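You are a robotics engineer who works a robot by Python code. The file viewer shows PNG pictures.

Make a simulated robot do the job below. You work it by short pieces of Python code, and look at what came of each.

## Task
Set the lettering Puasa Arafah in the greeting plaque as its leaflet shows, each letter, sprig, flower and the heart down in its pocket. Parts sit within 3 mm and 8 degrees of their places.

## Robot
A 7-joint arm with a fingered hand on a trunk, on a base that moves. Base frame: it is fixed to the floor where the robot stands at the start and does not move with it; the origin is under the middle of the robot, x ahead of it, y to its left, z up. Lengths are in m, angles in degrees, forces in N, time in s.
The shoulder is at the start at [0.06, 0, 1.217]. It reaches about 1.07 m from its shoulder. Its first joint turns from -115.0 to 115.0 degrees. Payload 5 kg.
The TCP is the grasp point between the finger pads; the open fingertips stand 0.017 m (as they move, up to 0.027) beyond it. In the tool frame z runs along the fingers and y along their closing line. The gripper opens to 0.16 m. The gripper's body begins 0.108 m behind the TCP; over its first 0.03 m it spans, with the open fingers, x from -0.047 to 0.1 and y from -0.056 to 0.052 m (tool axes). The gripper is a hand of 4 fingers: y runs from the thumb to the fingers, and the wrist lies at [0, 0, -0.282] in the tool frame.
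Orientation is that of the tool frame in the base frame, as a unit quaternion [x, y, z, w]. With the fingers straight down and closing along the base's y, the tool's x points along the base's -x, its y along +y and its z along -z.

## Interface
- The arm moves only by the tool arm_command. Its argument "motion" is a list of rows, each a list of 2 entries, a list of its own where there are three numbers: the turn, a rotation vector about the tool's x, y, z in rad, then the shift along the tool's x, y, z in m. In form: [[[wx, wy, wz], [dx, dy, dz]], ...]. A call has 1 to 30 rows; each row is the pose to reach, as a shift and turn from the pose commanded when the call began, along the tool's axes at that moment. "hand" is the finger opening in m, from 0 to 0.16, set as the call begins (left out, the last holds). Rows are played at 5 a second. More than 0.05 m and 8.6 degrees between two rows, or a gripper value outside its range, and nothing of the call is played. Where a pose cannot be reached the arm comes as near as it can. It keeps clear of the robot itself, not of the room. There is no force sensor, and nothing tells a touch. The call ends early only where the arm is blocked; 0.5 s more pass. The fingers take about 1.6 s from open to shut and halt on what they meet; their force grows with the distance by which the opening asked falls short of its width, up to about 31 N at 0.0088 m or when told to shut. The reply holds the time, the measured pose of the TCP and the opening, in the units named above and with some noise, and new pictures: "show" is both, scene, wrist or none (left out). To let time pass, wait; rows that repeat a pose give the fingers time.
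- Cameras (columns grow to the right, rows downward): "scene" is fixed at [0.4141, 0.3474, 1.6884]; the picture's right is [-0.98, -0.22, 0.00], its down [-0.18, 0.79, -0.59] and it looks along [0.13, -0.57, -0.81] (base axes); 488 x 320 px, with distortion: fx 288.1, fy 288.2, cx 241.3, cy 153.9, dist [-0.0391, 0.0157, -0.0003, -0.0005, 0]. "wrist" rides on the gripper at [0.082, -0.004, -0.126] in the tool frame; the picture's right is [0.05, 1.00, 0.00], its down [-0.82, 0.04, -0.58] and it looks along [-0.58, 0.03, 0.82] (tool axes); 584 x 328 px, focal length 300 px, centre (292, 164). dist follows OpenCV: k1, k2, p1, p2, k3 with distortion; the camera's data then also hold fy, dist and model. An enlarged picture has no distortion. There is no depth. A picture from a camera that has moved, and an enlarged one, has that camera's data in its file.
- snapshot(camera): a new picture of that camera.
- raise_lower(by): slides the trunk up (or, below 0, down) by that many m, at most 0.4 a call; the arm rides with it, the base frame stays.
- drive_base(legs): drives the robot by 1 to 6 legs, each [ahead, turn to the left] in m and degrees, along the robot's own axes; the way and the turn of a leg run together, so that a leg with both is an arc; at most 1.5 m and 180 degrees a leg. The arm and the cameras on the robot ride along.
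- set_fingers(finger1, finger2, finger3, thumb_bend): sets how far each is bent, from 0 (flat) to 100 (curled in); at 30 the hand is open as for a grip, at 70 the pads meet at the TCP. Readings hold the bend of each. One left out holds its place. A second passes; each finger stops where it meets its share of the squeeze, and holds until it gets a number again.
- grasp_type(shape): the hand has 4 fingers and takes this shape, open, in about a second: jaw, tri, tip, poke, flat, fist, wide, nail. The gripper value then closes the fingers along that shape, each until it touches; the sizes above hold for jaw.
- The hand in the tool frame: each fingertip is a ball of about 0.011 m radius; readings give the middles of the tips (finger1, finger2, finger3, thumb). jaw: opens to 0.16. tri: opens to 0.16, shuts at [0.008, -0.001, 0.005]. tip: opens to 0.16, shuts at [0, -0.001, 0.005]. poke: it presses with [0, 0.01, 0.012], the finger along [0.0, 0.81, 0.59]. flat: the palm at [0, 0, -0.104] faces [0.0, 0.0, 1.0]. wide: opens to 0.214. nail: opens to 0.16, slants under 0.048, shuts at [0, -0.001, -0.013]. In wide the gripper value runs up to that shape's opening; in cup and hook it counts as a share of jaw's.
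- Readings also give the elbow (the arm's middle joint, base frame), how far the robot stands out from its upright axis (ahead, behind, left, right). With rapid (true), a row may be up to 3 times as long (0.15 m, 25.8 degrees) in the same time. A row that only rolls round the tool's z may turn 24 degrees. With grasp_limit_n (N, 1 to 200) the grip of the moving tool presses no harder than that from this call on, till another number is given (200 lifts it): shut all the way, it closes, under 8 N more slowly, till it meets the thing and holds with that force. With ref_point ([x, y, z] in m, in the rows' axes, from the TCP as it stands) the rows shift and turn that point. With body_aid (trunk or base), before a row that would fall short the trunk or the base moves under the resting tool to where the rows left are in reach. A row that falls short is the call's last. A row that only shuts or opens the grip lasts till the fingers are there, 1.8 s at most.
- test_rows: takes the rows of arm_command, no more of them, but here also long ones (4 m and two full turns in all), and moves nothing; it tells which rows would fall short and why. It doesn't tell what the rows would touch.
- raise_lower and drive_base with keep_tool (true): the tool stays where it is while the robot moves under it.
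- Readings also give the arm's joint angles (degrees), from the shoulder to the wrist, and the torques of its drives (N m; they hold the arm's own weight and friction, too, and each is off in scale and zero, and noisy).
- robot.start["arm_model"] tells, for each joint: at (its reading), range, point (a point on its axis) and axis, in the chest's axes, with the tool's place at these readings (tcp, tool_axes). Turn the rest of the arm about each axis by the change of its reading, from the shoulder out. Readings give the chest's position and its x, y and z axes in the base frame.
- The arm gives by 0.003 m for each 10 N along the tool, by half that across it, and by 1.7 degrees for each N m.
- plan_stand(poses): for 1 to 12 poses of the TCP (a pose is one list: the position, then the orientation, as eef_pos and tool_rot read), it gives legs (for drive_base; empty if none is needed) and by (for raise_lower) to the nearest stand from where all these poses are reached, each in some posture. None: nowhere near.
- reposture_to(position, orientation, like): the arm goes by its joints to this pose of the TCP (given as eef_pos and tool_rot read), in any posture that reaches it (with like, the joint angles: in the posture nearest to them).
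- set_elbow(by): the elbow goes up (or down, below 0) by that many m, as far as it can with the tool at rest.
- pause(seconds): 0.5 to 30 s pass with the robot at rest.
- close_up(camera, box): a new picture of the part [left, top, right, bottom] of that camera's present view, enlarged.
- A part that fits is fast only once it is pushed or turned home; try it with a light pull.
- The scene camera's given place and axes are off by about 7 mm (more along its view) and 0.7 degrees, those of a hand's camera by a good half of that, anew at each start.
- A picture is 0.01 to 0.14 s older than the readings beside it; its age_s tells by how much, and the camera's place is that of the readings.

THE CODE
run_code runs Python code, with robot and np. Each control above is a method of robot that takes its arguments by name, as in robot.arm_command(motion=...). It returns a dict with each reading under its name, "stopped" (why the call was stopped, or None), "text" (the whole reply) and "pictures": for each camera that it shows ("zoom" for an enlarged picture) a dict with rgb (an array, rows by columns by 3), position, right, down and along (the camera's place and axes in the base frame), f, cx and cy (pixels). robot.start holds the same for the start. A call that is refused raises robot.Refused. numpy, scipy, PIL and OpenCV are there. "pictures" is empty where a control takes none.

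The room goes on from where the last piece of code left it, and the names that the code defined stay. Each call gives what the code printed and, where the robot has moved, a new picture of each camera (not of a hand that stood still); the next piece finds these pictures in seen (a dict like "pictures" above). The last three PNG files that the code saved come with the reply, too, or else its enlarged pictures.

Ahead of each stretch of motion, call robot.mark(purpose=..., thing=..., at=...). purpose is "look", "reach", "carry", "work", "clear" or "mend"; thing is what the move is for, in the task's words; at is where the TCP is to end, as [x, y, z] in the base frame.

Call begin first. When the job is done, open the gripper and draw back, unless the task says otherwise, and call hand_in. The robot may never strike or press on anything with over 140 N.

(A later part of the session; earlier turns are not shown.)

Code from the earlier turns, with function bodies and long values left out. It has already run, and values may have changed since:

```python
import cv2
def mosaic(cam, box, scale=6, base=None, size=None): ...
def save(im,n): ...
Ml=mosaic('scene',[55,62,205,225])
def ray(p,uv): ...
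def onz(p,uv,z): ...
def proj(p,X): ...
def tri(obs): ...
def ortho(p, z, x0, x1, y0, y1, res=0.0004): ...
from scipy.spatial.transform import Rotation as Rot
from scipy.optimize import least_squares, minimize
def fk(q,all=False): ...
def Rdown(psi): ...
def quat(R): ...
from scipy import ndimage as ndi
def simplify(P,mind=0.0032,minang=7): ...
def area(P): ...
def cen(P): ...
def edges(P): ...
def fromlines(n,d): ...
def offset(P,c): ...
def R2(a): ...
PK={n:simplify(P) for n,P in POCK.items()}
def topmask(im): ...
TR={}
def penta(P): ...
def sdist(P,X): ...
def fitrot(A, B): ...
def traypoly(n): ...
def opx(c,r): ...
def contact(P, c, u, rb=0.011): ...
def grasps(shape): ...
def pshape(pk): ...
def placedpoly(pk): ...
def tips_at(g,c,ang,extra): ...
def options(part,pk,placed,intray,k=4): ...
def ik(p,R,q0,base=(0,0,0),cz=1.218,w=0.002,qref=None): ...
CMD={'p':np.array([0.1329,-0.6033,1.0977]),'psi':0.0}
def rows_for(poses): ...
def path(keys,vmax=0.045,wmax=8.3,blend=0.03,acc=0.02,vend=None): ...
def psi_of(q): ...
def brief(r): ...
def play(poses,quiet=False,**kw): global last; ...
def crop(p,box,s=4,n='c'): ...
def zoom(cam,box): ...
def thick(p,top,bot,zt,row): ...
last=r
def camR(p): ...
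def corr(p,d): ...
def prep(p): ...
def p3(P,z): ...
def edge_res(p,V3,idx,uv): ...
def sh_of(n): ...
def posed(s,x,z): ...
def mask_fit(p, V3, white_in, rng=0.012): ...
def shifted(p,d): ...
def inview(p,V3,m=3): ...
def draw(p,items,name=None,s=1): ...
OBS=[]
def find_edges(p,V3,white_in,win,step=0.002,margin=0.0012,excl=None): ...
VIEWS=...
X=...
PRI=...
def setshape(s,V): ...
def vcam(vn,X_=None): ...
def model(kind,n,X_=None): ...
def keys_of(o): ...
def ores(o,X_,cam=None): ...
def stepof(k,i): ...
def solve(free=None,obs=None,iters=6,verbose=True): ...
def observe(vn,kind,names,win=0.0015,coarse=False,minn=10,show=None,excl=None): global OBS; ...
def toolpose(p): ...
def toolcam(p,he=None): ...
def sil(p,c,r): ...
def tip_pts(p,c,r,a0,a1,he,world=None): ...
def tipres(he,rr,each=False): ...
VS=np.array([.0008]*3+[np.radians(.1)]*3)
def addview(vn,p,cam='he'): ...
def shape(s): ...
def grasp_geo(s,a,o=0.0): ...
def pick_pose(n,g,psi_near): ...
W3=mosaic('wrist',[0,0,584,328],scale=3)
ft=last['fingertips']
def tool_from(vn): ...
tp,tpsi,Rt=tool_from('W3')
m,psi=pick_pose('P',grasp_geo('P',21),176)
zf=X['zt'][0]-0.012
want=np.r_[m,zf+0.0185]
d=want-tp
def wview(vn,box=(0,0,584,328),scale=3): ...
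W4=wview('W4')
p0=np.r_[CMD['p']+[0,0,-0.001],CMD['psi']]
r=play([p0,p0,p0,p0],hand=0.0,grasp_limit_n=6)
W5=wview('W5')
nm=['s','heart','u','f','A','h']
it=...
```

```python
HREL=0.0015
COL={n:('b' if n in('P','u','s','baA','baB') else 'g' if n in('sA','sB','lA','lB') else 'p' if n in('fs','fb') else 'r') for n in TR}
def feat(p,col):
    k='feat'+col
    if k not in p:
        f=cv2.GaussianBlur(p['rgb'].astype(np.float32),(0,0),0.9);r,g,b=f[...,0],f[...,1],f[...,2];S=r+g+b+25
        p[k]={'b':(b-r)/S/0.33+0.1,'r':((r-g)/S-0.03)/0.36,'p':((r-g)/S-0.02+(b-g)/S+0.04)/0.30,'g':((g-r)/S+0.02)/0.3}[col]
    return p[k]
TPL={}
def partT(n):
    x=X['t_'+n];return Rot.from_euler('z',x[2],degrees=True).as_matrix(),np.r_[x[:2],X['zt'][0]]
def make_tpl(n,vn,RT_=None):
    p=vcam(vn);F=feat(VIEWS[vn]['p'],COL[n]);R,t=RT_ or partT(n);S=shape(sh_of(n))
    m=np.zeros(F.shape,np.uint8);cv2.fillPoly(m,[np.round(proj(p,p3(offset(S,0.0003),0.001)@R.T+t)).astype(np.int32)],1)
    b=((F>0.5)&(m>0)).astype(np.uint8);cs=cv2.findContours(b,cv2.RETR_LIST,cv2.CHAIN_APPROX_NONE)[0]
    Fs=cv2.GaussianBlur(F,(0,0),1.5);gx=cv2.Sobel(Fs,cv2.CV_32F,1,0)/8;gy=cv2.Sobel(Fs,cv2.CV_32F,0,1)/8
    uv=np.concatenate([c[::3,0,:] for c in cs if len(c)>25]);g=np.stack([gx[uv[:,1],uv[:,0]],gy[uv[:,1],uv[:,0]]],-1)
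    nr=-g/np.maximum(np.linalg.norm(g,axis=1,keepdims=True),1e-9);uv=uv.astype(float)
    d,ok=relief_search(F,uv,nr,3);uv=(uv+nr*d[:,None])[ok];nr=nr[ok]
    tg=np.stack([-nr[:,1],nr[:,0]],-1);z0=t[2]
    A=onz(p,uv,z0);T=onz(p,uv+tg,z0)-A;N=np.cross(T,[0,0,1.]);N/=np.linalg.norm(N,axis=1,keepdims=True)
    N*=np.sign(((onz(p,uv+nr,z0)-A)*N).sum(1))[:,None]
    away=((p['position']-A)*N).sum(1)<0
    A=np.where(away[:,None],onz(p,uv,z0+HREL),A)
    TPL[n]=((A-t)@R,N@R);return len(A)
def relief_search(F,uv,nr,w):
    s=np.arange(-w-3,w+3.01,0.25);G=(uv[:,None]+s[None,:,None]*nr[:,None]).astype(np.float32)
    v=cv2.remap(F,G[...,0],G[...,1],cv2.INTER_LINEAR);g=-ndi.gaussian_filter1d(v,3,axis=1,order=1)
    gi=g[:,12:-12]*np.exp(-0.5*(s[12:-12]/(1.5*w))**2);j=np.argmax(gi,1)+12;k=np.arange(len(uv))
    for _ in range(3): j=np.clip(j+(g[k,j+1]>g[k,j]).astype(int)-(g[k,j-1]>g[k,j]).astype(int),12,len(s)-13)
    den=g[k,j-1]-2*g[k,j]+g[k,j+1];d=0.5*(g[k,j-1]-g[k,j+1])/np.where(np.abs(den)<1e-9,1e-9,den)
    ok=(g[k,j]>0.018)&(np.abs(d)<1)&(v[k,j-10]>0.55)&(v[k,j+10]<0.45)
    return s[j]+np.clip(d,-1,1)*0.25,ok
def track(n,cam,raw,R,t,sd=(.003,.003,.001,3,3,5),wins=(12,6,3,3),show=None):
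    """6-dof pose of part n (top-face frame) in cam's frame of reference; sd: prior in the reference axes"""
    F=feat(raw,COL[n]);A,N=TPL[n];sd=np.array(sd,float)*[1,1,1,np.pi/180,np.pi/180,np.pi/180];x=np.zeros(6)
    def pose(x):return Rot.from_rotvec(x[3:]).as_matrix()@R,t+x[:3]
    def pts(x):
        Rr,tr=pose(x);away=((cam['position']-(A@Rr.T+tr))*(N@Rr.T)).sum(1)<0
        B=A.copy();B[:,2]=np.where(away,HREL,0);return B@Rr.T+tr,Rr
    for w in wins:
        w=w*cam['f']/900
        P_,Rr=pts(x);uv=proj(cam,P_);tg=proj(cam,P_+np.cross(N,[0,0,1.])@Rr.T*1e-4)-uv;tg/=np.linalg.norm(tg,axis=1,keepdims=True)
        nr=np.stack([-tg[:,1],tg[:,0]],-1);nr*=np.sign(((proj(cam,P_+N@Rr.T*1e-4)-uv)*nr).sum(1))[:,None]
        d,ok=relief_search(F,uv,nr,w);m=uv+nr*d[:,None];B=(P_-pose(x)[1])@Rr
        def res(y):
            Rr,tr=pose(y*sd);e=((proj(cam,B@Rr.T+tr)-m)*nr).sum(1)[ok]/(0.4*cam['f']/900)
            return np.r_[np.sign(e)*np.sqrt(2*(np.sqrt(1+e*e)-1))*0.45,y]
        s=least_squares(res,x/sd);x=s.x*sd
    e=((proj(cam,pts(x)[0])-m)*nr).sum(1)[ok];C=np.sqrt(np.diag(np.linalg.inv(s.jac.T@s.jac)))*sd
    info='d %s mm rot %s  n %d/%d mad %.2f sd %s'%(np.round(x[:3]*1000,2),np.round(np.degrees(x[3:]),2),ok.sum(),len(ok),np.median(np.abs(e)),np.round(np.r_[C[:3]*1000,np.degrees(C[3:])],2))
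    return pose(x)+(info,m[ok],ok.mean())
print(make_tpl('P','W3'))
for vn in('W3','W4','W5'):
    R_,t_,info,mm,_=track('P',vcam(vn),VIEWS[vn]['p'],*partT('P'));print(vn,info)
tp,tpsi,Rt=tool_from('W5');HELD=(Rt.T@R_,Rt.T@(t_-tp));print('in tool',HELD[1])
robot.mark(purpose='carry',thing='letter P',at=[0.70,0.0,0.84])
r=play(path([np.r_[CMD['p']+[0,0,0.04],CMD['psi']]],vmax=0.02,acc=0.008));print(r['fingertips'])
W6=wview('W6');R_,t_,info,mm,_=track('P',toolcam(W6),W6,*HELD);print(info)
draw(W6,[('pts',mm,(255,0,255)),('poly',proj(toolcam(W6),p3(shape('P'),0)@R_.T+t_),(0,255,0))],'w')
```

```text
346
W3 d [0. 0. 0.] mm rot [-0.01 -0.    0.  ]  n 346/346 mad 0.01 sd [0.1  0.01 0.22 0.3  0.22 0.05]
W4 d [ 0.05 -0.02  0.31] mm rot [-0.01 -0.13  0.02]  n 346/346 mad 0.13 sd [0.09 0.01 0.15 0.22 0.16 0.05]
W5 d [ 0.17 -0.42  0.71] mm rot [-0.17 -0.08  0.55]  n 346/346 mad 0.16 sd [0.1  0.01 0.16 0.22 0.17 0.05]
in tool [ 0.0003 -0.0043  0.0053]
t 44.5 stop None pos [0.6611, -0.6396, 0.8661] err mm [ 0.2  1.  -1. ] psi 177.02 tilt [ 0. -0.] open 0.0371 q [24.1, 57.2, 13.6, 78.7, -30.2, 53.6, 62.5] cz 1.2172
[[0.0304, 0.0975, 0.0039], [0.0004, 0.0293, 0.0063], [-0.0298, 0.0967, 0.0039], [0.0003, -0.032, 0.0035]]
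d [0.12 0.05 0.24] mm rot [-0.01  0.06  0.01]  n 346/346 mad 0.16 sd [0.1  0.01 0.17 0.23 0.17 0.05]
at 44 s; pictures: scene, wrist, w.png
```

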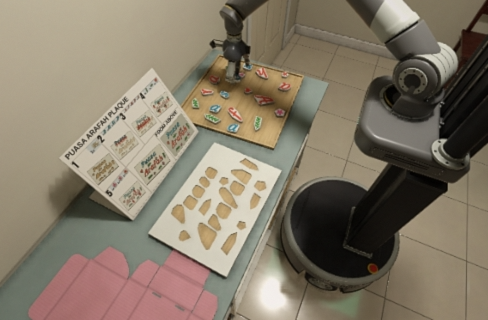

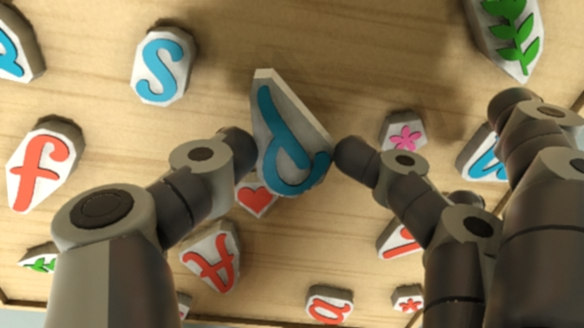

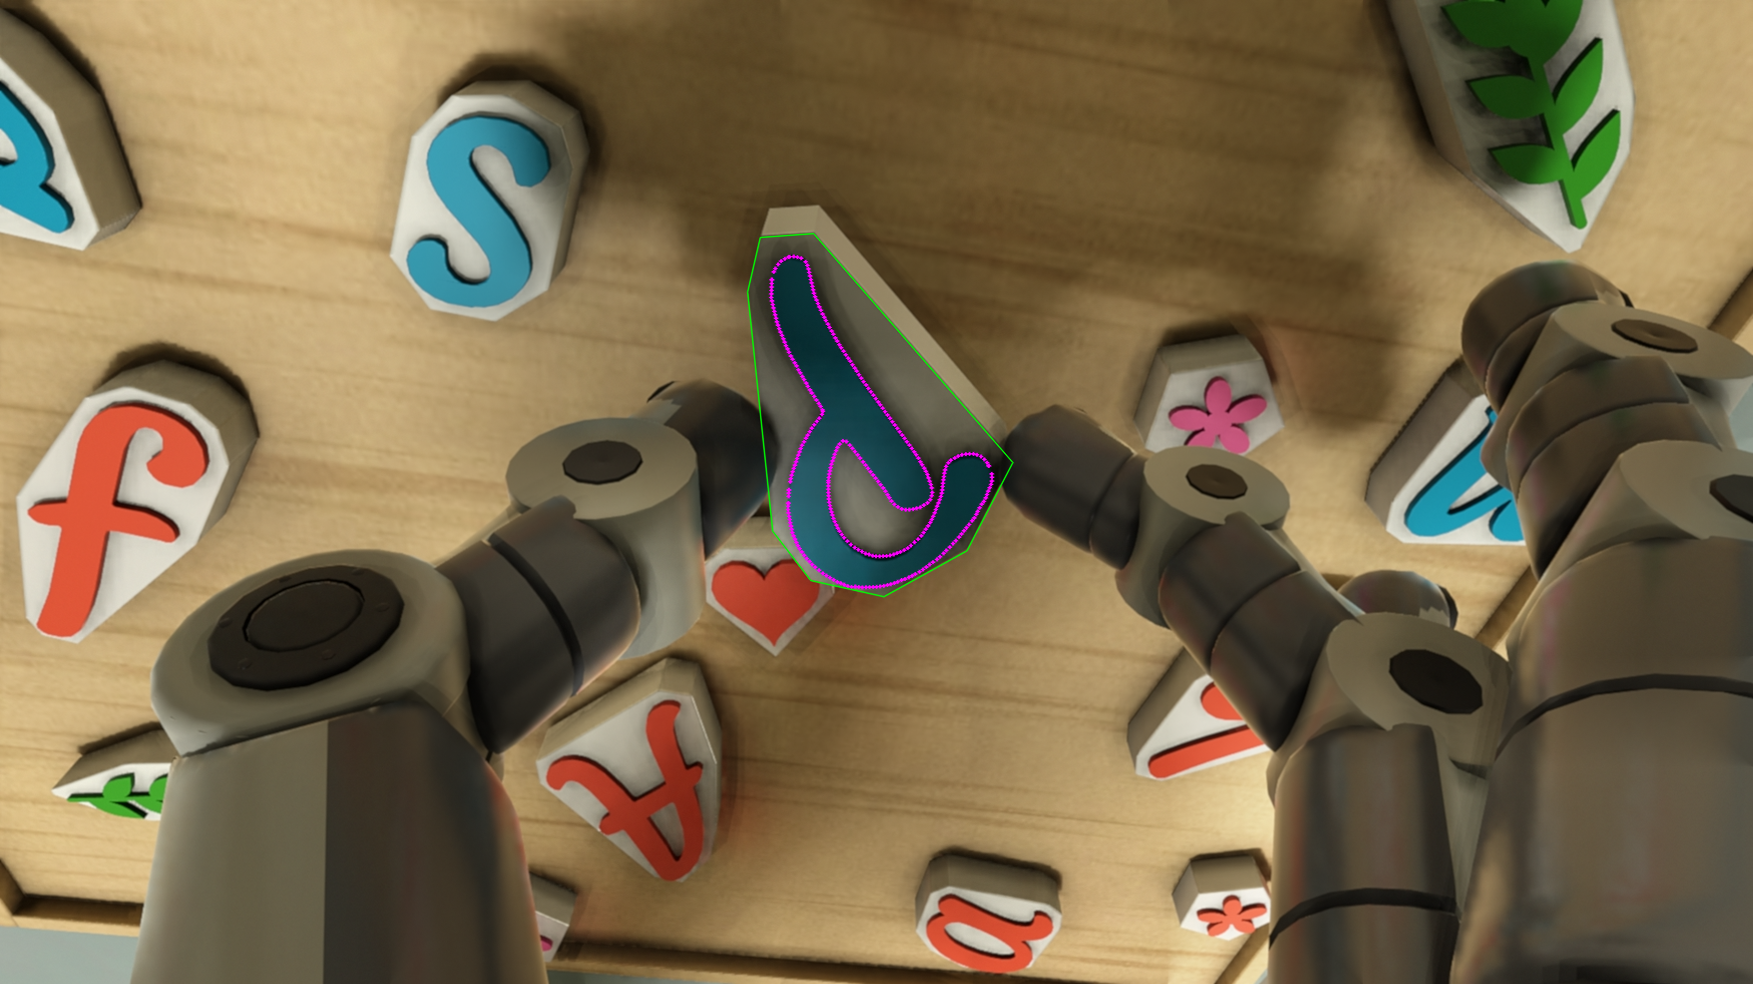

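```python
print(last['text'])
cl=corr(Ml,X['sc']);ztab=X['zp'][0]-0.010
f1_,f2_=onz(cl,(469,942),ztab),onz(cl,(859,420),ztab);e=(f2_-f1_)/np.linalg.norm(f2_-f1_);ln=np.cross([0,0,1.],e)
print(f1_,f2_,np.linalg.norm(f2_-f1_),ln)
def lres(x):
    up=np.cos(x[0])*np.array([0,0,1.])+np.sin(x[0])*ln
    return np.r_[proj(cl,f1_+up*x[1])-(24,574),proj(cl,f2_+up*x[1])-(584,41)]
s=least_squares(lres,[0.3,0.3]);print(np.degrees(s.x[0]),s.x[1],s.fun)
LEAF=dict(o=f1_,e=e,ln=ln,up=np.cos(s.x[0])*np.array([0,0,1.])+np.sin(s.x[0])*ln,H=s.x[1],W=np.linalg.norm(f2_-f1_))
def leaf_dist(Pw):
    v=np.atleast_2d(Pw)-LEAF['o'];a=np.clip(v@LEAF['e'],0,LEAF['W']);b=np.clip(v@LEAF['up'],0,LEAF['H'])
    d=np.linalg.norm(v-np.outer(a,LEAF['e'])-np.outer(b,LEAF['up']),axis=1)
    nf=np.cross(LEAF['up'],LEAF['e']);nf*=-np.sign(nf@LEAF['ln'])
    inside=(v@nf<0)&(v@LEAF['e']>0)&(v@LEAF['e']<LEAF['W'])&(v@LEAF['up']<LEAF['H'])
    return np.where(inside,-d,d)
HANDPTS=np.array([[.03,.125,-.014,.012],[-.03,.125,-.014,.012],[.03,.097,.004,.012],[-.03,.097,.004,.012],[.03,.11,-.04,.015],[-.03,.11,-.04,.015],[.03,.095,-.07,.016],[-.03,.095,-.07,.016],[.09,0,-.135,.025],[0,-.075,-.05,.02],[-.04,0,-.15,.03]])
def hand_leaf(p,psi): return (leaf_dist(HANDPTS[:,:3]@Rdown(psi).T+p)-HANDPTS[:,3]).min()
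x=X['k_P'];print(x)
for psi in(111,291):print(psi,hand_leaf(np.r_[x[:2]+[0.004,0.001],0.832],psi))
for n in('u','ba1','s','ba2'):print(n,hand_leaf(np.r_[X['k_'+n][:2],0.832],258))
a=mosaic('scene',[195,10,290,105],scale=6);save(a['rgb'],'hand')
```

```text
t: 44.5
eef_pos: [0.6611, -0.6396, 0.8661]
tool_rot: [1.0, -0.026, 0.0, 0.0]
opening: 0.0371
shape: tip
bend: [25.0, 61.0, 25.0, 61.0]
fingertips: [[0.0304, 0.0975, 0.0039], [0.0004, 0.0293, 0.0063], [-0.0298, 0.0967, 0.0039], [0.0003, -0.032, 0.0035]]
joint angles: [24.1, 57.2, 13.6, 78.7, -30.2, 53.6, 62.5]
joint torques: [0.66, -24.07, -1.25, -9.71, -0.13, -0.33, 0.01]
elbow: [0.3673, -0.5421, 1.3948]
joints allow a turn about the tool's z of: [180.0, -250.0]
trunk travel left (down, up): [-0.827, 0.163]
robot x, y, heading: [0.0191, -0.3434, -10.8]
stands out: [0.793, 0.302, 0.345, 0.345]
chest position: [0.0219, -0.3391, 1.2172]
chest axes: [[0.9816, -0.191, -0.0002], [0.191, 0.9816, 0.0001], [0.0001, -0.0001, 1.0]]
[0.8322 0.0561 0.8049] [ 0.7386 -0.3482  0.8049] 0.41493773811343854 [ 0.9742 -0.2255  0.    ]
29.904534552504852 0.2978838562475536 [ 0.5092 -1.648  -0.03    1.0794]
[0.6926 0.0019 0.0626]
111 0.0686471414529917
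291 0.008225525416319893
u 0.018431132313484054
ba1 0.02013111177161168
s 0.020732228901299523
ba2 0.0222832742521808
at 44 s; pictures: hand.png
```

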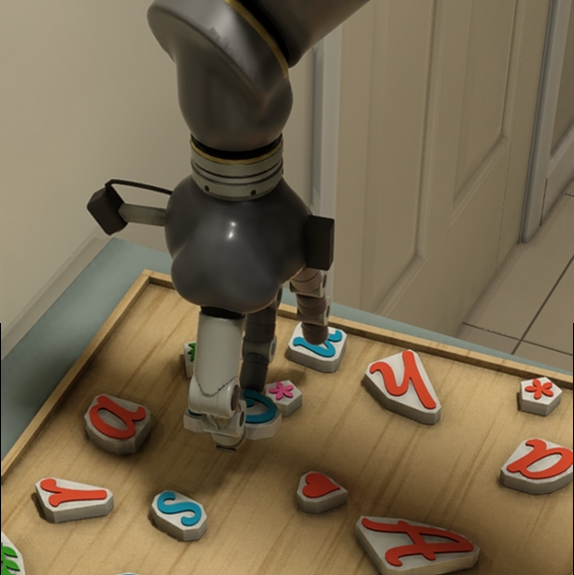

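```python
R_,t_,info,mm,_=track('P',toolcam(W6),W6,*HELD);HELD=(R_,t_)
def place_pose(n,pk,held,psi_near,gap,dang=0.0):
    """tool position and psi that put the underside of the held part gap above the plaque top, over the pocket"""
    x=X['k_'+pk];Rh,th_=held;ang=x[2]+dang
    M=Rdown(0)@Rh;a0=np.degrees(np.arctan2(M[1,0]-M[0,1],M[0,0]+M[1,1]));psi=ang-a0;psi+=360*round((psi_near-psi)/360)
    c=np.r_[cen(shape(sh_of(n))),-0.012];goal=np.r_[R2(x[2])@c[:2]+x[:2],X['zp'][0]+gap]
    return goal-Rdown(psi)@(Rh@c+th_),psi
pp_,psi=place_pose('P','P',HELD,290,0.022);print(pp_,psi)
OFF=np.array([-0.0005,0.0003,-0.0015])
pth=path([[0.64,-0.55,0.895,192],[0.65,-0.08,0.895,psi-8],np.r_[pp_+OFF,psi]],blend=0.06)
print(len(pth),min(hand_leaf(p[:3],p[3]) for p in pth),robot.test_rows(motion=rows_for(pth))['text'])
robot.mark(purpose='carry',thing='letter P',at=place_pose('P','P',HELD,290,-0.001)[0].tolist())
r=play(pth);print(r['fingertips'],r['bend'])
W7=wview('W7');R_,t_,info,mm,_=track('P',toolcam(W7),W7,*HELD);print(info)
draw(W7,[('pts',mm,(255,0,255)),('poly',proj(toolcam(W7),p3(shape('P'),0)@R_.T+t_),(0,255,0))]+[('poly',proj(vcam('W7'),model('pock',k)),(0,0,255)) for k in PK],'w')
```

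```text
[0.6968 0.0029 0.8544] 290.3823171915192
18 0.01566132092365409 every row is in reach
fingertips at the last pose, as now bent (base frame): [[0.776, 0.066, 0.849], [0.723, 0.014, 0.847], [0.797, 0.01, 0.849], [0.666, -0.007, 0.849]]
t 48.6 stop None pos [0.6964, 0.0021, 0.8515] err mm [ 0.1 -1.1 -1.4] psi 290.36 tilt [ 0.03 -0.16] open 0.037 q [-25.1, 70.9, 32.5, 60.1, -55.6, 68.3, 8.2] cz 1.2179
[[0.0306, 0.0954, 0.0029], [0.0004, 0.0293, 0.0063], [-0.0298, 0.0951, 0.0042], [0.0003, -0.032, 0.0035]] [26.0, 61.0, 26.0, 61.0]
d [ 0.22  0.08 -0.04] mm rot [ 0.35  0.17 -0.2 ]  n 346/346 mad 0.25 sd [0.1  0.01 0.17 0.23 0.17 0.06]
at 49 s; pictures: scene, wrist, w.png
```

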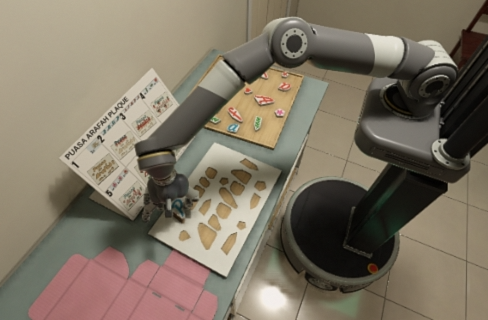

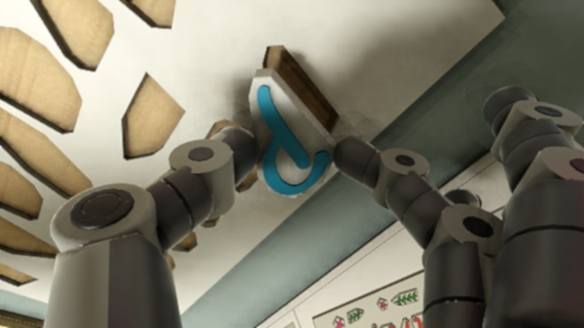

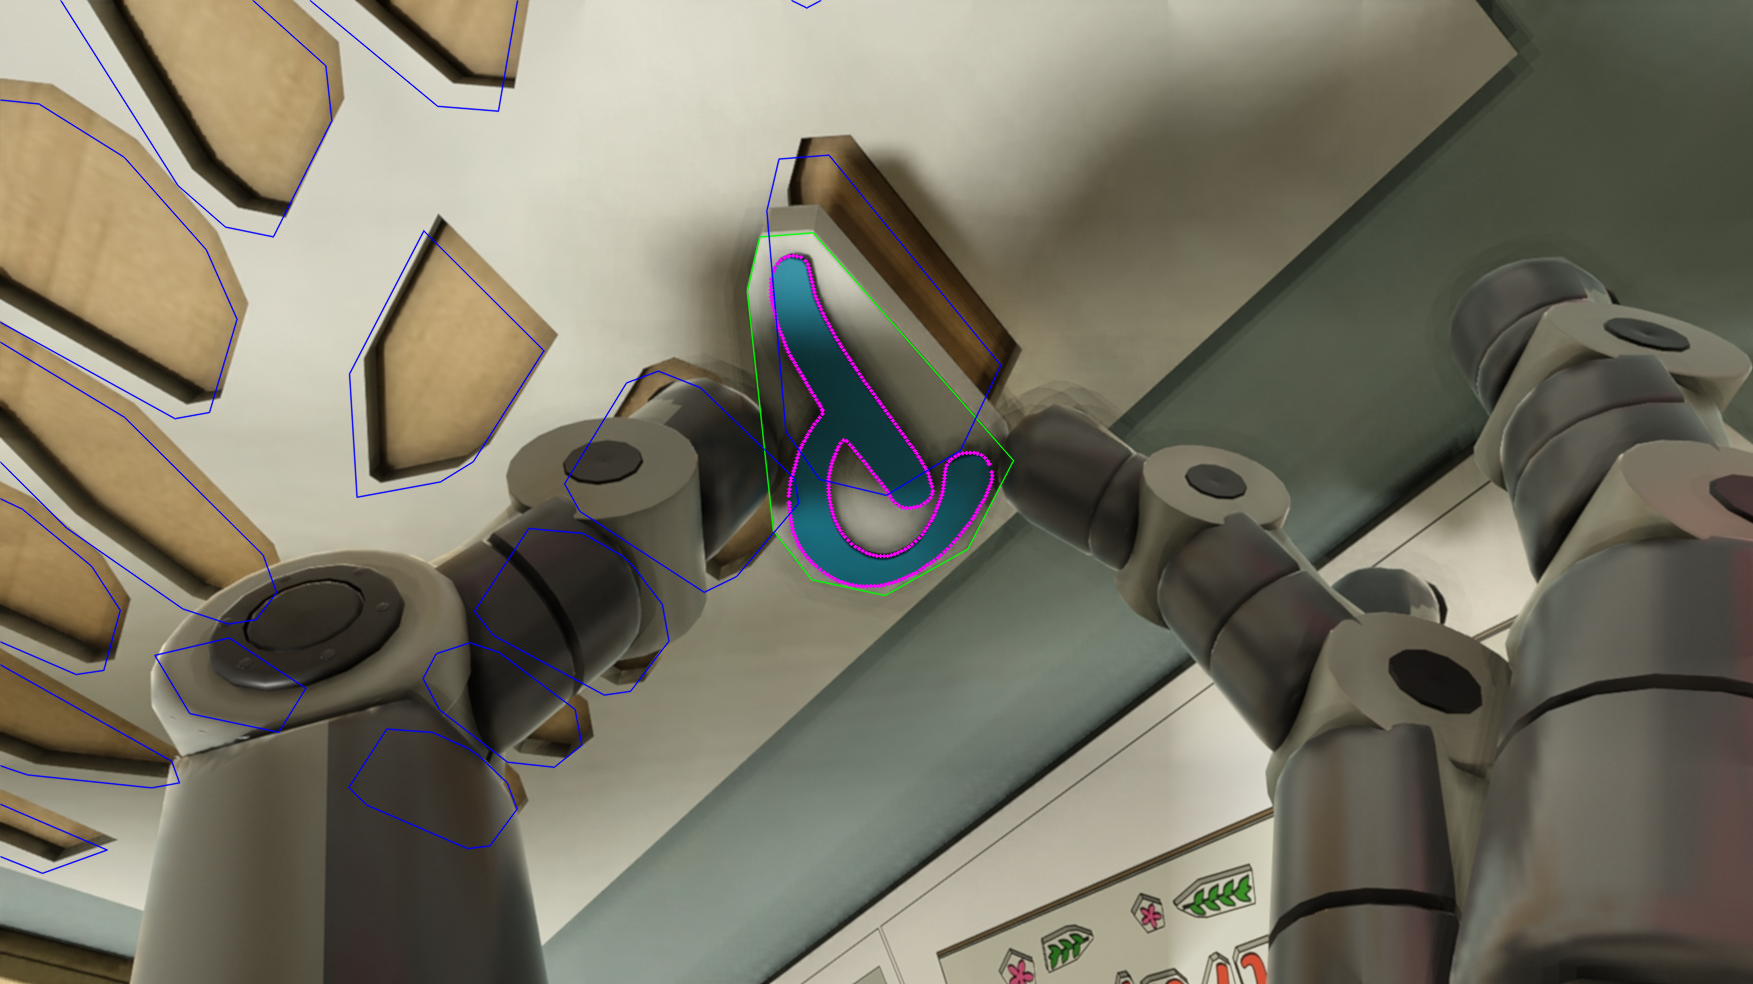

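```python
tc=toolcam(W7)
for nm_,uv in dict(td=(602,461),tm=(305,612),fd=(1216,481),fm=(1436,681),f1d=(1646,334)).items():
    d=ray(tc,uv);x0=0.043 if nm_=='f1d' else 0.013;print(nm_,tc['position']+d*(x0-tc['position'][0])/d[0])
def occl_mask(raw,ft,held=None,n=None):
    tc=toolcam(raw);m=np.zeros(raw['rgb'].shape[:2],np.uint8)
    def cap(a,ra,b,rb):
        pts=np.vstack([sil(tc,a,ra),sil(tc,b,rb)]);cv2.fillPoly(m,[cv2.convexHull(np.round(pts).astype(np.int32))],1)
    T=np.array(ft[3]);a=T+[0,-0.009,-0.024];b=np.array([0,0.5*T[1]-0.046,-0.058]);c=np.array([0,-0.035,-0.10])
    cap(T,.0145,a,.021);cap(a,.021,b,.025);cap(b,.025,c,.026)
    T=np.array(ft[1]);a=T+[0,0.016,-0.019];b=np.array([0,0.5*T[1]+0.05,-0.05]);c=np.array([0,0.045,-0.10])
    cap(T,.013,a,.018);cap(a,.018,b,.021);cap(b,.021,c,.022)
    for i in(0,2):
        T=np.array(ft[i]);b=np.array([T[0],0.6*T[1]+0.03,-0.055]);c=np.array([T[0],0.045,-0.10]);cap(T,.016,b,.023);cap(b,.023,c,.022)
    if held is not None:
        S=offset(shape(sh_of(n)),0.0008);V=np.vstack([p3(S,0.002),p3(S,-0.0125)])@held[0].T+held[1]
        cv2.fillPoly(m,[cv2.convexHull(np.round(proj(tc,V)).astype(np.int32))],1)
    return m
PLACED={}
def add_prisms(m,cam,polys):
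    for V in polys:
        V2=np.vstack([V+[0,0,0.002],V-[0,0,0.012]])
        if ((V2-cam['position'])@cam['along']).min()<0.02:continue
        cv2.fillPoly(m,[cv2.convexHull(np.round(proj(cam,V2)).astype(np.int32))],1)
def mk_excl(m):
    def f(uv):
        u=np.round(uv).astype(int);return m[np.clip(u[:,1],0,m.shape[0]-1),np.clip(u[:,0],0,m.shape[1]-1)]>0
    return f
def coarse(vn,kind,names,excl,rng=0.008):
    p=vcam(vn);f=prep(VIEWS[vn]['p']);v=np.log(f.min(-1)+15);H,W=v.shape;A=[];B=[]
    for n in names:
        V=model(kind,n)
        if ((V-p['position'])@p['along']).min()<0.04:continue
        for c,L in((-0.0008,A),(0.0008,B)):
            Q=offset(V[:,:2],c);k=np.maximum(1,(edges(V[:,:2])[2]/0.004).astype(int))
            L.append(p3(np.concatenate([Q[i]+np.outer((np.arange(k[i])+0.5)/k[i],Q[(i+1)%len(Q)]-Q[i]) for i in range(len(Q))]),V[0,2]))
    A=np.vstack(A);B=np.vstack(B);u=proj(p,A);ok=(u[:,0]>0)&(u[:,0]<W)&(u[:,1]>0)&(u[:,1]<H)&~excl(u);A=A[ok];B=B[ok]
    if kind=='pock':A,B=B,A
    g=np.arange(-rng,rng+1e-9,0.0006);D=np.array([[a,b,0] for a in g for b in g])
    def samp(P_):
        u=np.round(proj(p,P_[None]+D[:,None])).astype(int);return v[np.clip(u[...,1],0,H-1),np.clip(u[...,0],0,W-1)]
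    sc=np.clip(samp(A)-samp(B),-0.3,0.4).mean(1);d=D[np.argmax(sc)]
    X['v_'+vn][:3]+=camR(VIEWS[vn]['p']).T@(-d);return d,sc.max()
def localize(vn,kind,names,held=None,n=None,full=True,verbose=False):
    raw=VIEWS[vn]['p'];m=occl_mask(raw,VIEWS[vn]['r']['fingertips'],held,n);ex=mk_excl(m)
    d,sc=coarse(vn,kind,names,ex)
    if kind=='pock' and PLACED: add_prisms(m,vcam(vn),[model('pock',k)+[0,0,0.007] for k in PLACED])
    sv=PRI['v_'+vn];PRI['v_'+vn]=(X['v_'+vn].copy(),VS*[3,3,2,2,2,2])
    for win in(0.002,0.001):
        it=observe(vn,kind,names,win=win,minn=6,excl=ex);SD=solve(free=lambda k:k=='v_'+vn,obs=[o for o in OBS if o[0]==vn],iters=3,verbose=False)
    PRI['v_'+vn]=sv
    it=observe(vn,kind,names,win=0.0007,minn=6,excl=ex)
    if full:SD=solve(iters=3,verbose=verbose)
    else: SD=solve(free=lambda k:k=='v_'+vn,obs=[o for o in OBS if o[0]==vn],iters=3,verbose=False)
    ob=[o for o in OBS if o[0]==vn];r=np.concatenate([ores(o,X) for o in ob])
    print(vn,'coarse',np.round(d[:2]*1000,1),round(sc,2),'n',len(r),'mad %.2f'%np.median(np.abs(r)),'v',np.round(X['v_'+vn][:3]*1000,1),np.round(np.degrees(X['v_'+vn][3:]),2))
    p=vcam(vn);items=[]
    for o in ob:items+=[('pts',o[4],(255,0,255)),('poly',proj(p,model(o[1],o[2])),(0,255,0))]
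    items+=[('poly',c[:,0,:].astype(float),(0,200,255)) for c in cv2.findContours(m,cv2.RETR_LIST,cv2.CHAIN_APPROX_SIMPLE)[0]]
    return items
HELD=(R_,t_)
it=localize('W7','pock',list(PK),HELD,'P',verbose=True);draw(W7,it,'w')
```

```text
td [ 0.013  -0.0397 -0.0194]
tm [ 0.013  -0.0632 -0.0504]
fd [ 0.013   0.0446 -0.0176]
fm [ 0.013   0.0569 -0.0541]
f1d [ 0.043   0.0805 -0.0298]
n 6221 mad 0.24
he [-2.86 -2.97  3.93] [-0.05  -0.004 -0.083] sd [0.44 0.59 0.91] [0.04 0.06 0.07]
sc [3.27 0.18 7.58] [ 0.012  0.16  -0.12 ] sd [1.22 0.9  1.61] [0.03 0.05 0.06]
zt [0.82188] [0.001]
zp [0.81438] [0.00101]
c [0.00067] [3e-05]
b [0.27028] [0.03313]
v_Mw [ 0.78 -0.62  1.19] [0.002 0.079 0.08 ] sd [0.67 0.59 0.54] [0.04 0.04 0.04]
v_W1 [ 0.59 -0.59  0.2 ] [0.078 0.058 0.012] sd [0.38 0.41 0.33] [0.05 0.04 0.04]
v_W2 [ 0.86 -0.65  0.16] [ 0.042 -0.017 -0.097] sd [0.38 0.41 0.33] [0.05 0.04 0.04]
v_W3 [-0.49  0.1  -1.11] [-0.074  0.038  0.045] sd [0.36 0.36 0.33] [0.04 0.04 0.04]
v_W4 [-0.83  0.72 -0.44] [0.003 0.051 0.003] sd [0.37 0.37 0.34] [0.05 0.04 0.04]
v_W5 [-0.7   1.45 -0.92] [ 0.097 -0.042 -0.013] sd [0.37 0.38 0.34] [0.05 0.05 0.04]
v_W6 [0. 0. 0.] [0. 0. 0.] sd [0.8 0.8 0.8] [0.1 0.1 0.1]
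v_W7 [-0.96  0.31  1.38] [-0.151 -0.168 -0.036] sd [0.65 0.59 0.49] [0.07 0.07 0.06]
W7 coarse [2.2 4.6] 0.38 n 246 mad 0.20 v [-1.   0.3  1.4] [-0.15 -0.17 -0.04]
at 49 s; pictures: w.png
```

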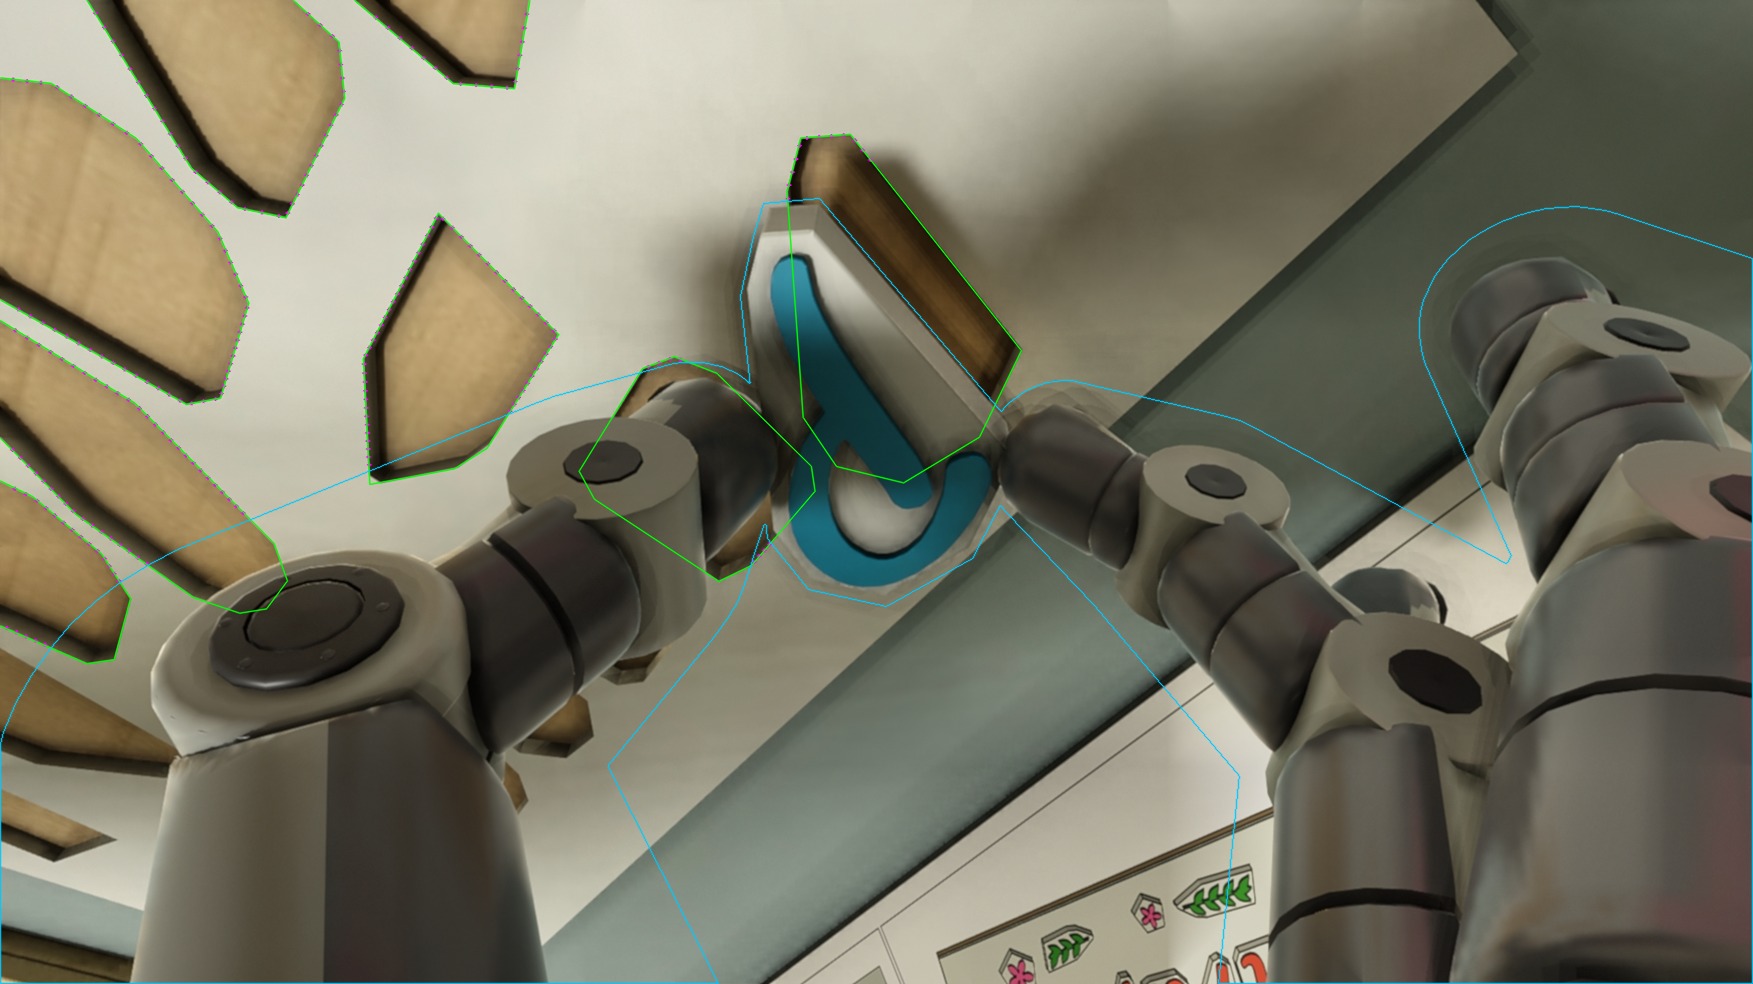

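```python
def occl_mask(raw,ft,held=None,n=None):
    tc=toolcam(raw);m=np.zeros(raw['rgb'].shape[:2],np.uint8)
    def cap(a,ra,b,rb):
        pts=np.vstack([sil(tc,a,ra),sil(tc,b,rb)]);cv2.fillPoly(m,[cv2.convexHull(np.round(pts).astype(np.int32))],1)
    T=np.array(ft[3]);a=T+[0,-0.008,-0.023];b=np.array([0,0.5*T[1]-0.047,-0.051]);c=np.array([0,-0.04,-0.10])
    cap(T,.0145,a,.0145);cap(a,.0195,a,.0195);cap(a,.015,b,.016);cap(b,.0225,c,.022)
    T=np.array(ft[1]);a=T+[0,0.015,-0.024];b=np.array([0,0.5*T[1]+0.043,-0.054]);c=np.array([0,0.04,-0.10])
    cap(T,.012,a,.012);cap(a,.017,a,.017);cap(a,.013,b,.013);cap(b,.019,c,.018)
    for i in(0,2):
        T=np.array(ft[i]);b=np.array([T[0],0.6*T[1]+0.02,-0.055]);c=np.array([T[0],0.045,-0.10]);cap(T,.014,b,.02);cap(b,.02,c,.02)
    if held is not None:
        S=offset(shape(sh_of(n)),0.0008);V=np.vstack([p3(S,0.002),p3(S,-0.0125)])@held[0].T+held[1]
        cv2.fillPoly(m,[cv2.convexHull(np.round(proj(tc,V)).astype(np.int32))],1)
    return m
import inspect
def find_edges(p,V3,white_in,win,step=0.002,margin=0.0012,excl=None):
    im=prep(p);H,W=im.shape[:2];out_i=[];out_uv=[]
    for i in range(len(V3)):
        a,b=V3[i],V3[(i+1)%len(V3)];L=np.linalg.norm(b-a)
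        m=min(margin,L*0.3);n=max(2,int((L-2*m)/step)+1)
        Xp=a+(b-a)*(np.linspace(m,L-m,n)/L)[:,None]
        if ((Xp-p['position'])@p['along']).min()<0.03:continue
        uv=proj(p,Xp);e=proj(p,b)-proj(p,a);e/=np.linalg.norm(e);nr=np.array([-e[1],e[0]])
        o3=np.cross(b-a,[0,0,1.]);o3/=np.linalg.norm(o3)
        if (proj(p,Xp[0]+o3*0.001)-uv[0])@nr<0:nr=-nr
        if not white_in:nr=-nr
        w=max(2.5,win*p['f']/np.linalg.norm(Xp[0]-p['position']))
        s=np.arange(-w-4,w+4.01,0.25)
        G=uv[:,None]+s[None,:,None]*nr
        ok=(G[...,0].min(1)>3)&(G[...,0].max(1)<W-4)&(G[...,1].min(1)>3)&(G[...,1].max(1)<H-4)
        if excl is not None: ok&=~excl(uv)
        if not ok.any():continue
        G=G[ok].astype(np.float32);uv=uv[ok]
        pr=sum(cv2.remap(im,(G[...,0]+k*e[0]).astype(np.float32),(G[...,1]+k*e[1]).astype(np.float32),cv2.INTER_LINEAR) for k in(-2.,-1.,0.,1.,2.))/5
        v=pr.min(-1);g=ndi.gaussian_filter1d(v,2.5,axis=1,order=1)
        for k in range(len(uv)):
            best=None;gk=g[k]
            js=np.nonzero((gk[16:-16]<gk[15:-17])&(gk[16:-16]<=gk[17:-15])&(gk[16:-16]<-0.45))[0]+16
            for j in js:
                ci=pr[k,j-11];co=pr[k,j+11];dv=ci.min()-co.min()
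                if ci.min()<35 or (ci.max()-ci.min())>0.17*ci.max()+16 or dv<max(9,0.12*ci.min()):continue
                if white_in and (co[0]>1.6*co[1]+6 or co[2]-co[0]>15 or co[1]-co[0]>15):continue
                if co.max()<3:continue
                sc=dv*ci.min()**2*np.exp(-0.5*(s[j]/w)**2)
                if best is None or sc>best[0]:best=(sc,j)
            if best is None:continue
            j=best[1];d=0.5*(gk[j-1]-gk[j+1])/(gk[j-1]-2*gk[j]+gk[j+1])
            out_i.append(i);out_uv.append(uv[k]+(s[j]+d*0.25)*nr)
    return np.array(out_i,int),np.array(out_uv).reshape(-1,2)
TV={'P':'W3'}
def fit_report(n,pk,vn,held,dang=0.0):
    tp,tpsi,Rt=tool_from(vn);Rw=Rt@held[0];tw=tp+Rt@held[1]
    B=p3(shape(sh_of(n)),-0.012)@Rw.T+tw;Q=model('pock',pk)[:,:2];nq,dq,_=edges(Q)
    marg=-(B[:,:2]@nq.T-dq).max();ang=np.degrees(np.arctan2(Rw[1,0]-Rw[0,1],Rw[0,0]+Rw[1,1]))
    c=Rw@np.r_[cen(shape(sh_of(n))),-0.012]+tw;x=X['k_'+pk];goal=R2(x[2])@cen(shape(sh_of(n)))+x[:2]
    err=c[:2]-goal;ea=(ang-x[2]-dang+180)%360-180;gap=B[:,2]-X['zp'][0]
    print('%s: off %s mm, turn %.2f, gap %.2f..%.2f, margin %.2f, tilt %s | tool-cmd %s %.2f'%(n,np.round(err*1000,2),ea,gap.min()*1e3,gap.max()*1e3,marg*1e3,np.round(np.degrees(Rw[:2,2]),1),np.round((tp-CMD['p'])*1000,2),tpsi-CMD['psi']))
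    return dict(err=err,ea=ea,gap=c[2]-X['zp'][0],gmin=gap.min(),marg=marg,c=c,tp=tp,B=B)
def corrected(rep,gap):
    # command that removes the measured offset and turn and sets the gap
    r=rep['tp'][:2]-rep['c'][:2];newtp=rep['c'][:2]-rep['err']+R2(-rep['ea'])@r
    return np.r_[CMD['p'][:2]+newtp-rep['tp'][:2],CMD['p'][2]+gap-rep['gap'],CMD['psi']-rep['ea']]
def measure(vn,n,pk,full=True,dang=0.0,name='w'):
    global HELD
    raw=VIEWS[vn]['p'];it=localize(vn,'pock',[k for k in PK if k not in PLACED],HELD,n,full=full)
    make_tpl(n,TV[n]);R_,t_,info,mm,_=track(n,toolcam(raw),raw,*HELD,sd=(.003,.003,.001,5,3,5));HELD=(R_,t_);print('held',info,np.round(t_*1000,1))
    rep=fit_report(n,pk,vn,HELD,dang);tc=toolcam(raw);S=shape(sh_of(n))
    it+=[('pts',mm,(255,0,255)),('poly',proj(tc,p3(S,0)@R_.T+t_),(255,255,0)),('poly',proj(tc,p3(S,-0.012)@R_.T+t_),(255,120,0)),('poly',proj(vcam(vn),model('pock',pk)),(0,255,0))]
    draw(raw,it,name);return rep
rep=measure('W7','P','P')
r=play(path([corrected(rep,0.003)],vmax=0.012,acc=0.006))
wview('W8');rep=measure('W8','P','P')
```

```text
W7 coarse [-0.2  0.4] 0.39 n 346 mad 0.22 v [-1.   0.   1.6] [-0.24 -0.21 -0.07]
held d [ 0.26 -0.7  -0.02] mm rot [ 0.06 -0.04 -0.03]  n 346/346 mad 0.25 sd [0.1  0.01 0.17 0.23 0.17 0.06] [ 0.9 -4.9  5.5]
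P: off [-2.02 -6.14] mm, turn 0.14, gap 18.89..19.23, margin -5.39, tilt [ 0.4 -0. ] | tool-cmd [-0.16 -4.04 -1.95] -0.05
t 49.6 stop None pos [0.6974, 0.0098, 0.8364] err mm [-0.9  0.5 -0.5] psi 290.36 tilt [ 0.09 -0.07] open 0.037 q [-26.2, 73.0, 32.1, 57.7, -55.6, 68.1, 8.2] cz 1.2179
W8 coarse [-0.8  3.4] 0.37 n 271 mad 0.13 v [-0.3  0.8  1.4] [-0.21 -0.07 -0.06]
held d [-0.08 -0.26 -0.03] mm rot [ 0.01 -0.04 -0.07]  n 346/346 mad 0.24 sd [0.1  0.01 0.17 0.22 0.17 0.06] [ 0.8 -5.2  5.4]
P: off [-0.19  0.55] mm, turn 0.09, gap 3.90..4.26, margin 0.10, tilt [ 0.3 -0.1] | tool-cmd [-0.63 -2.57 -0.9 ] 0.02
at 50 s; pictures: scene, wrist, w.png
```

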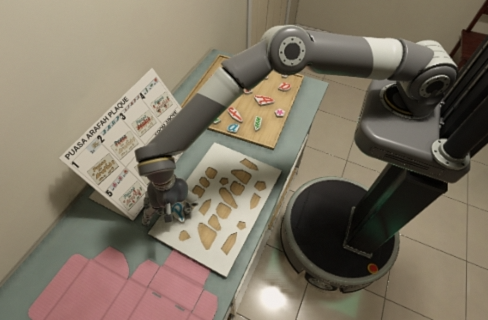

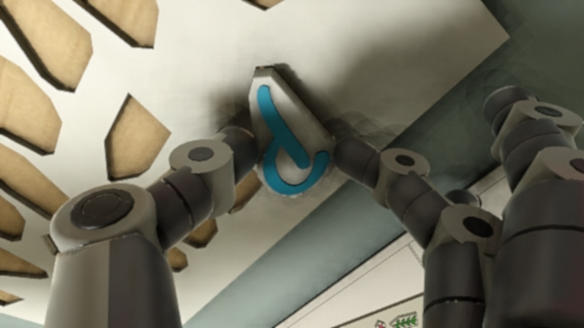

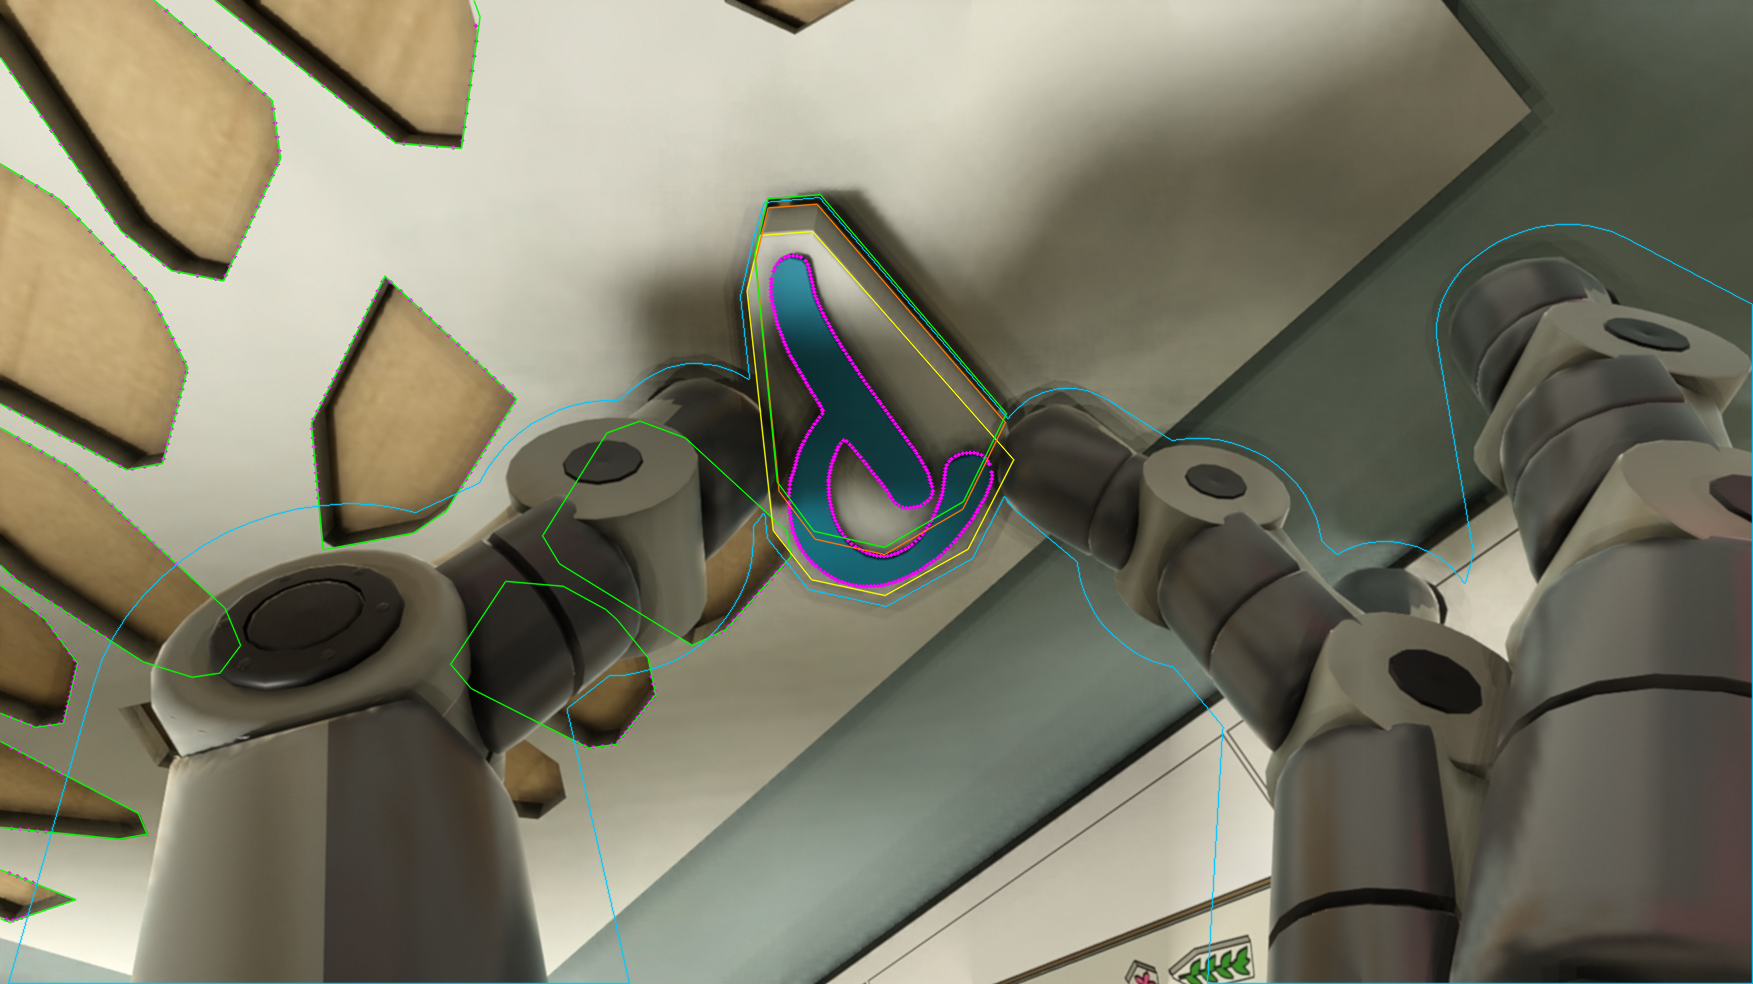

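```python
r=play(path([corrected(rep,-0.0008)],vmax=0.004,acc=0.004));print(r['fingertips'],r['joint torques'])
wview('W9');rep=measure('W9','P','P')
z=zoom('wrist',[220,45,360,210]);save(cv2.resize(z['rgb'],None,fx=2.5,fy=2.5,interpolation=cv2.INTER_CUBIC),'z')
```

```text
t 50.2 stop None pos [0.6969, 0.0098, 0.8337] err mm [-1.6  1.1  1.7] psi 290.36 tilt [ 0.09 -0.07] open 0.037 q [-26.2, 73.3, 32.1, 57.4, -55.5, 68.0, 8.1] cz 1.2178
[[0.0306, 0.0954, 0.0029], [0.0004, 0.0293, 0.0063], [-0.0298, 0.0951, 0.0042], [0.0003, -0.032, 0.0035]] [1.43, -24.73, 1.27, -8.45, -0.34, -0.63, -0.12]
W9 coarse [1.  1.6] 0.39 n 269 mad 0.12 v [-1.   0.2  1. ] [-0.12 -0.04 -0.08]
held d [ 0.03 -0.09 -0.06] mm rot [ 0.01 -0.01 -0.  ]  n 346/346 mad 0.24 sd [0.1  0.01 0.17 0.23 0.17 0.06] [ 0.9 -5.2  5.4]
P: off [-0.07  0.59] mm, turn 0.08, gap 1.77..2.19, margin 0.12, tilt [ 0.3 -0.1] | tool-cmd [-0.47 -1.61  1.85] 0.10
at 50 s; pictures: scene, wrist, w.png, z.png
```

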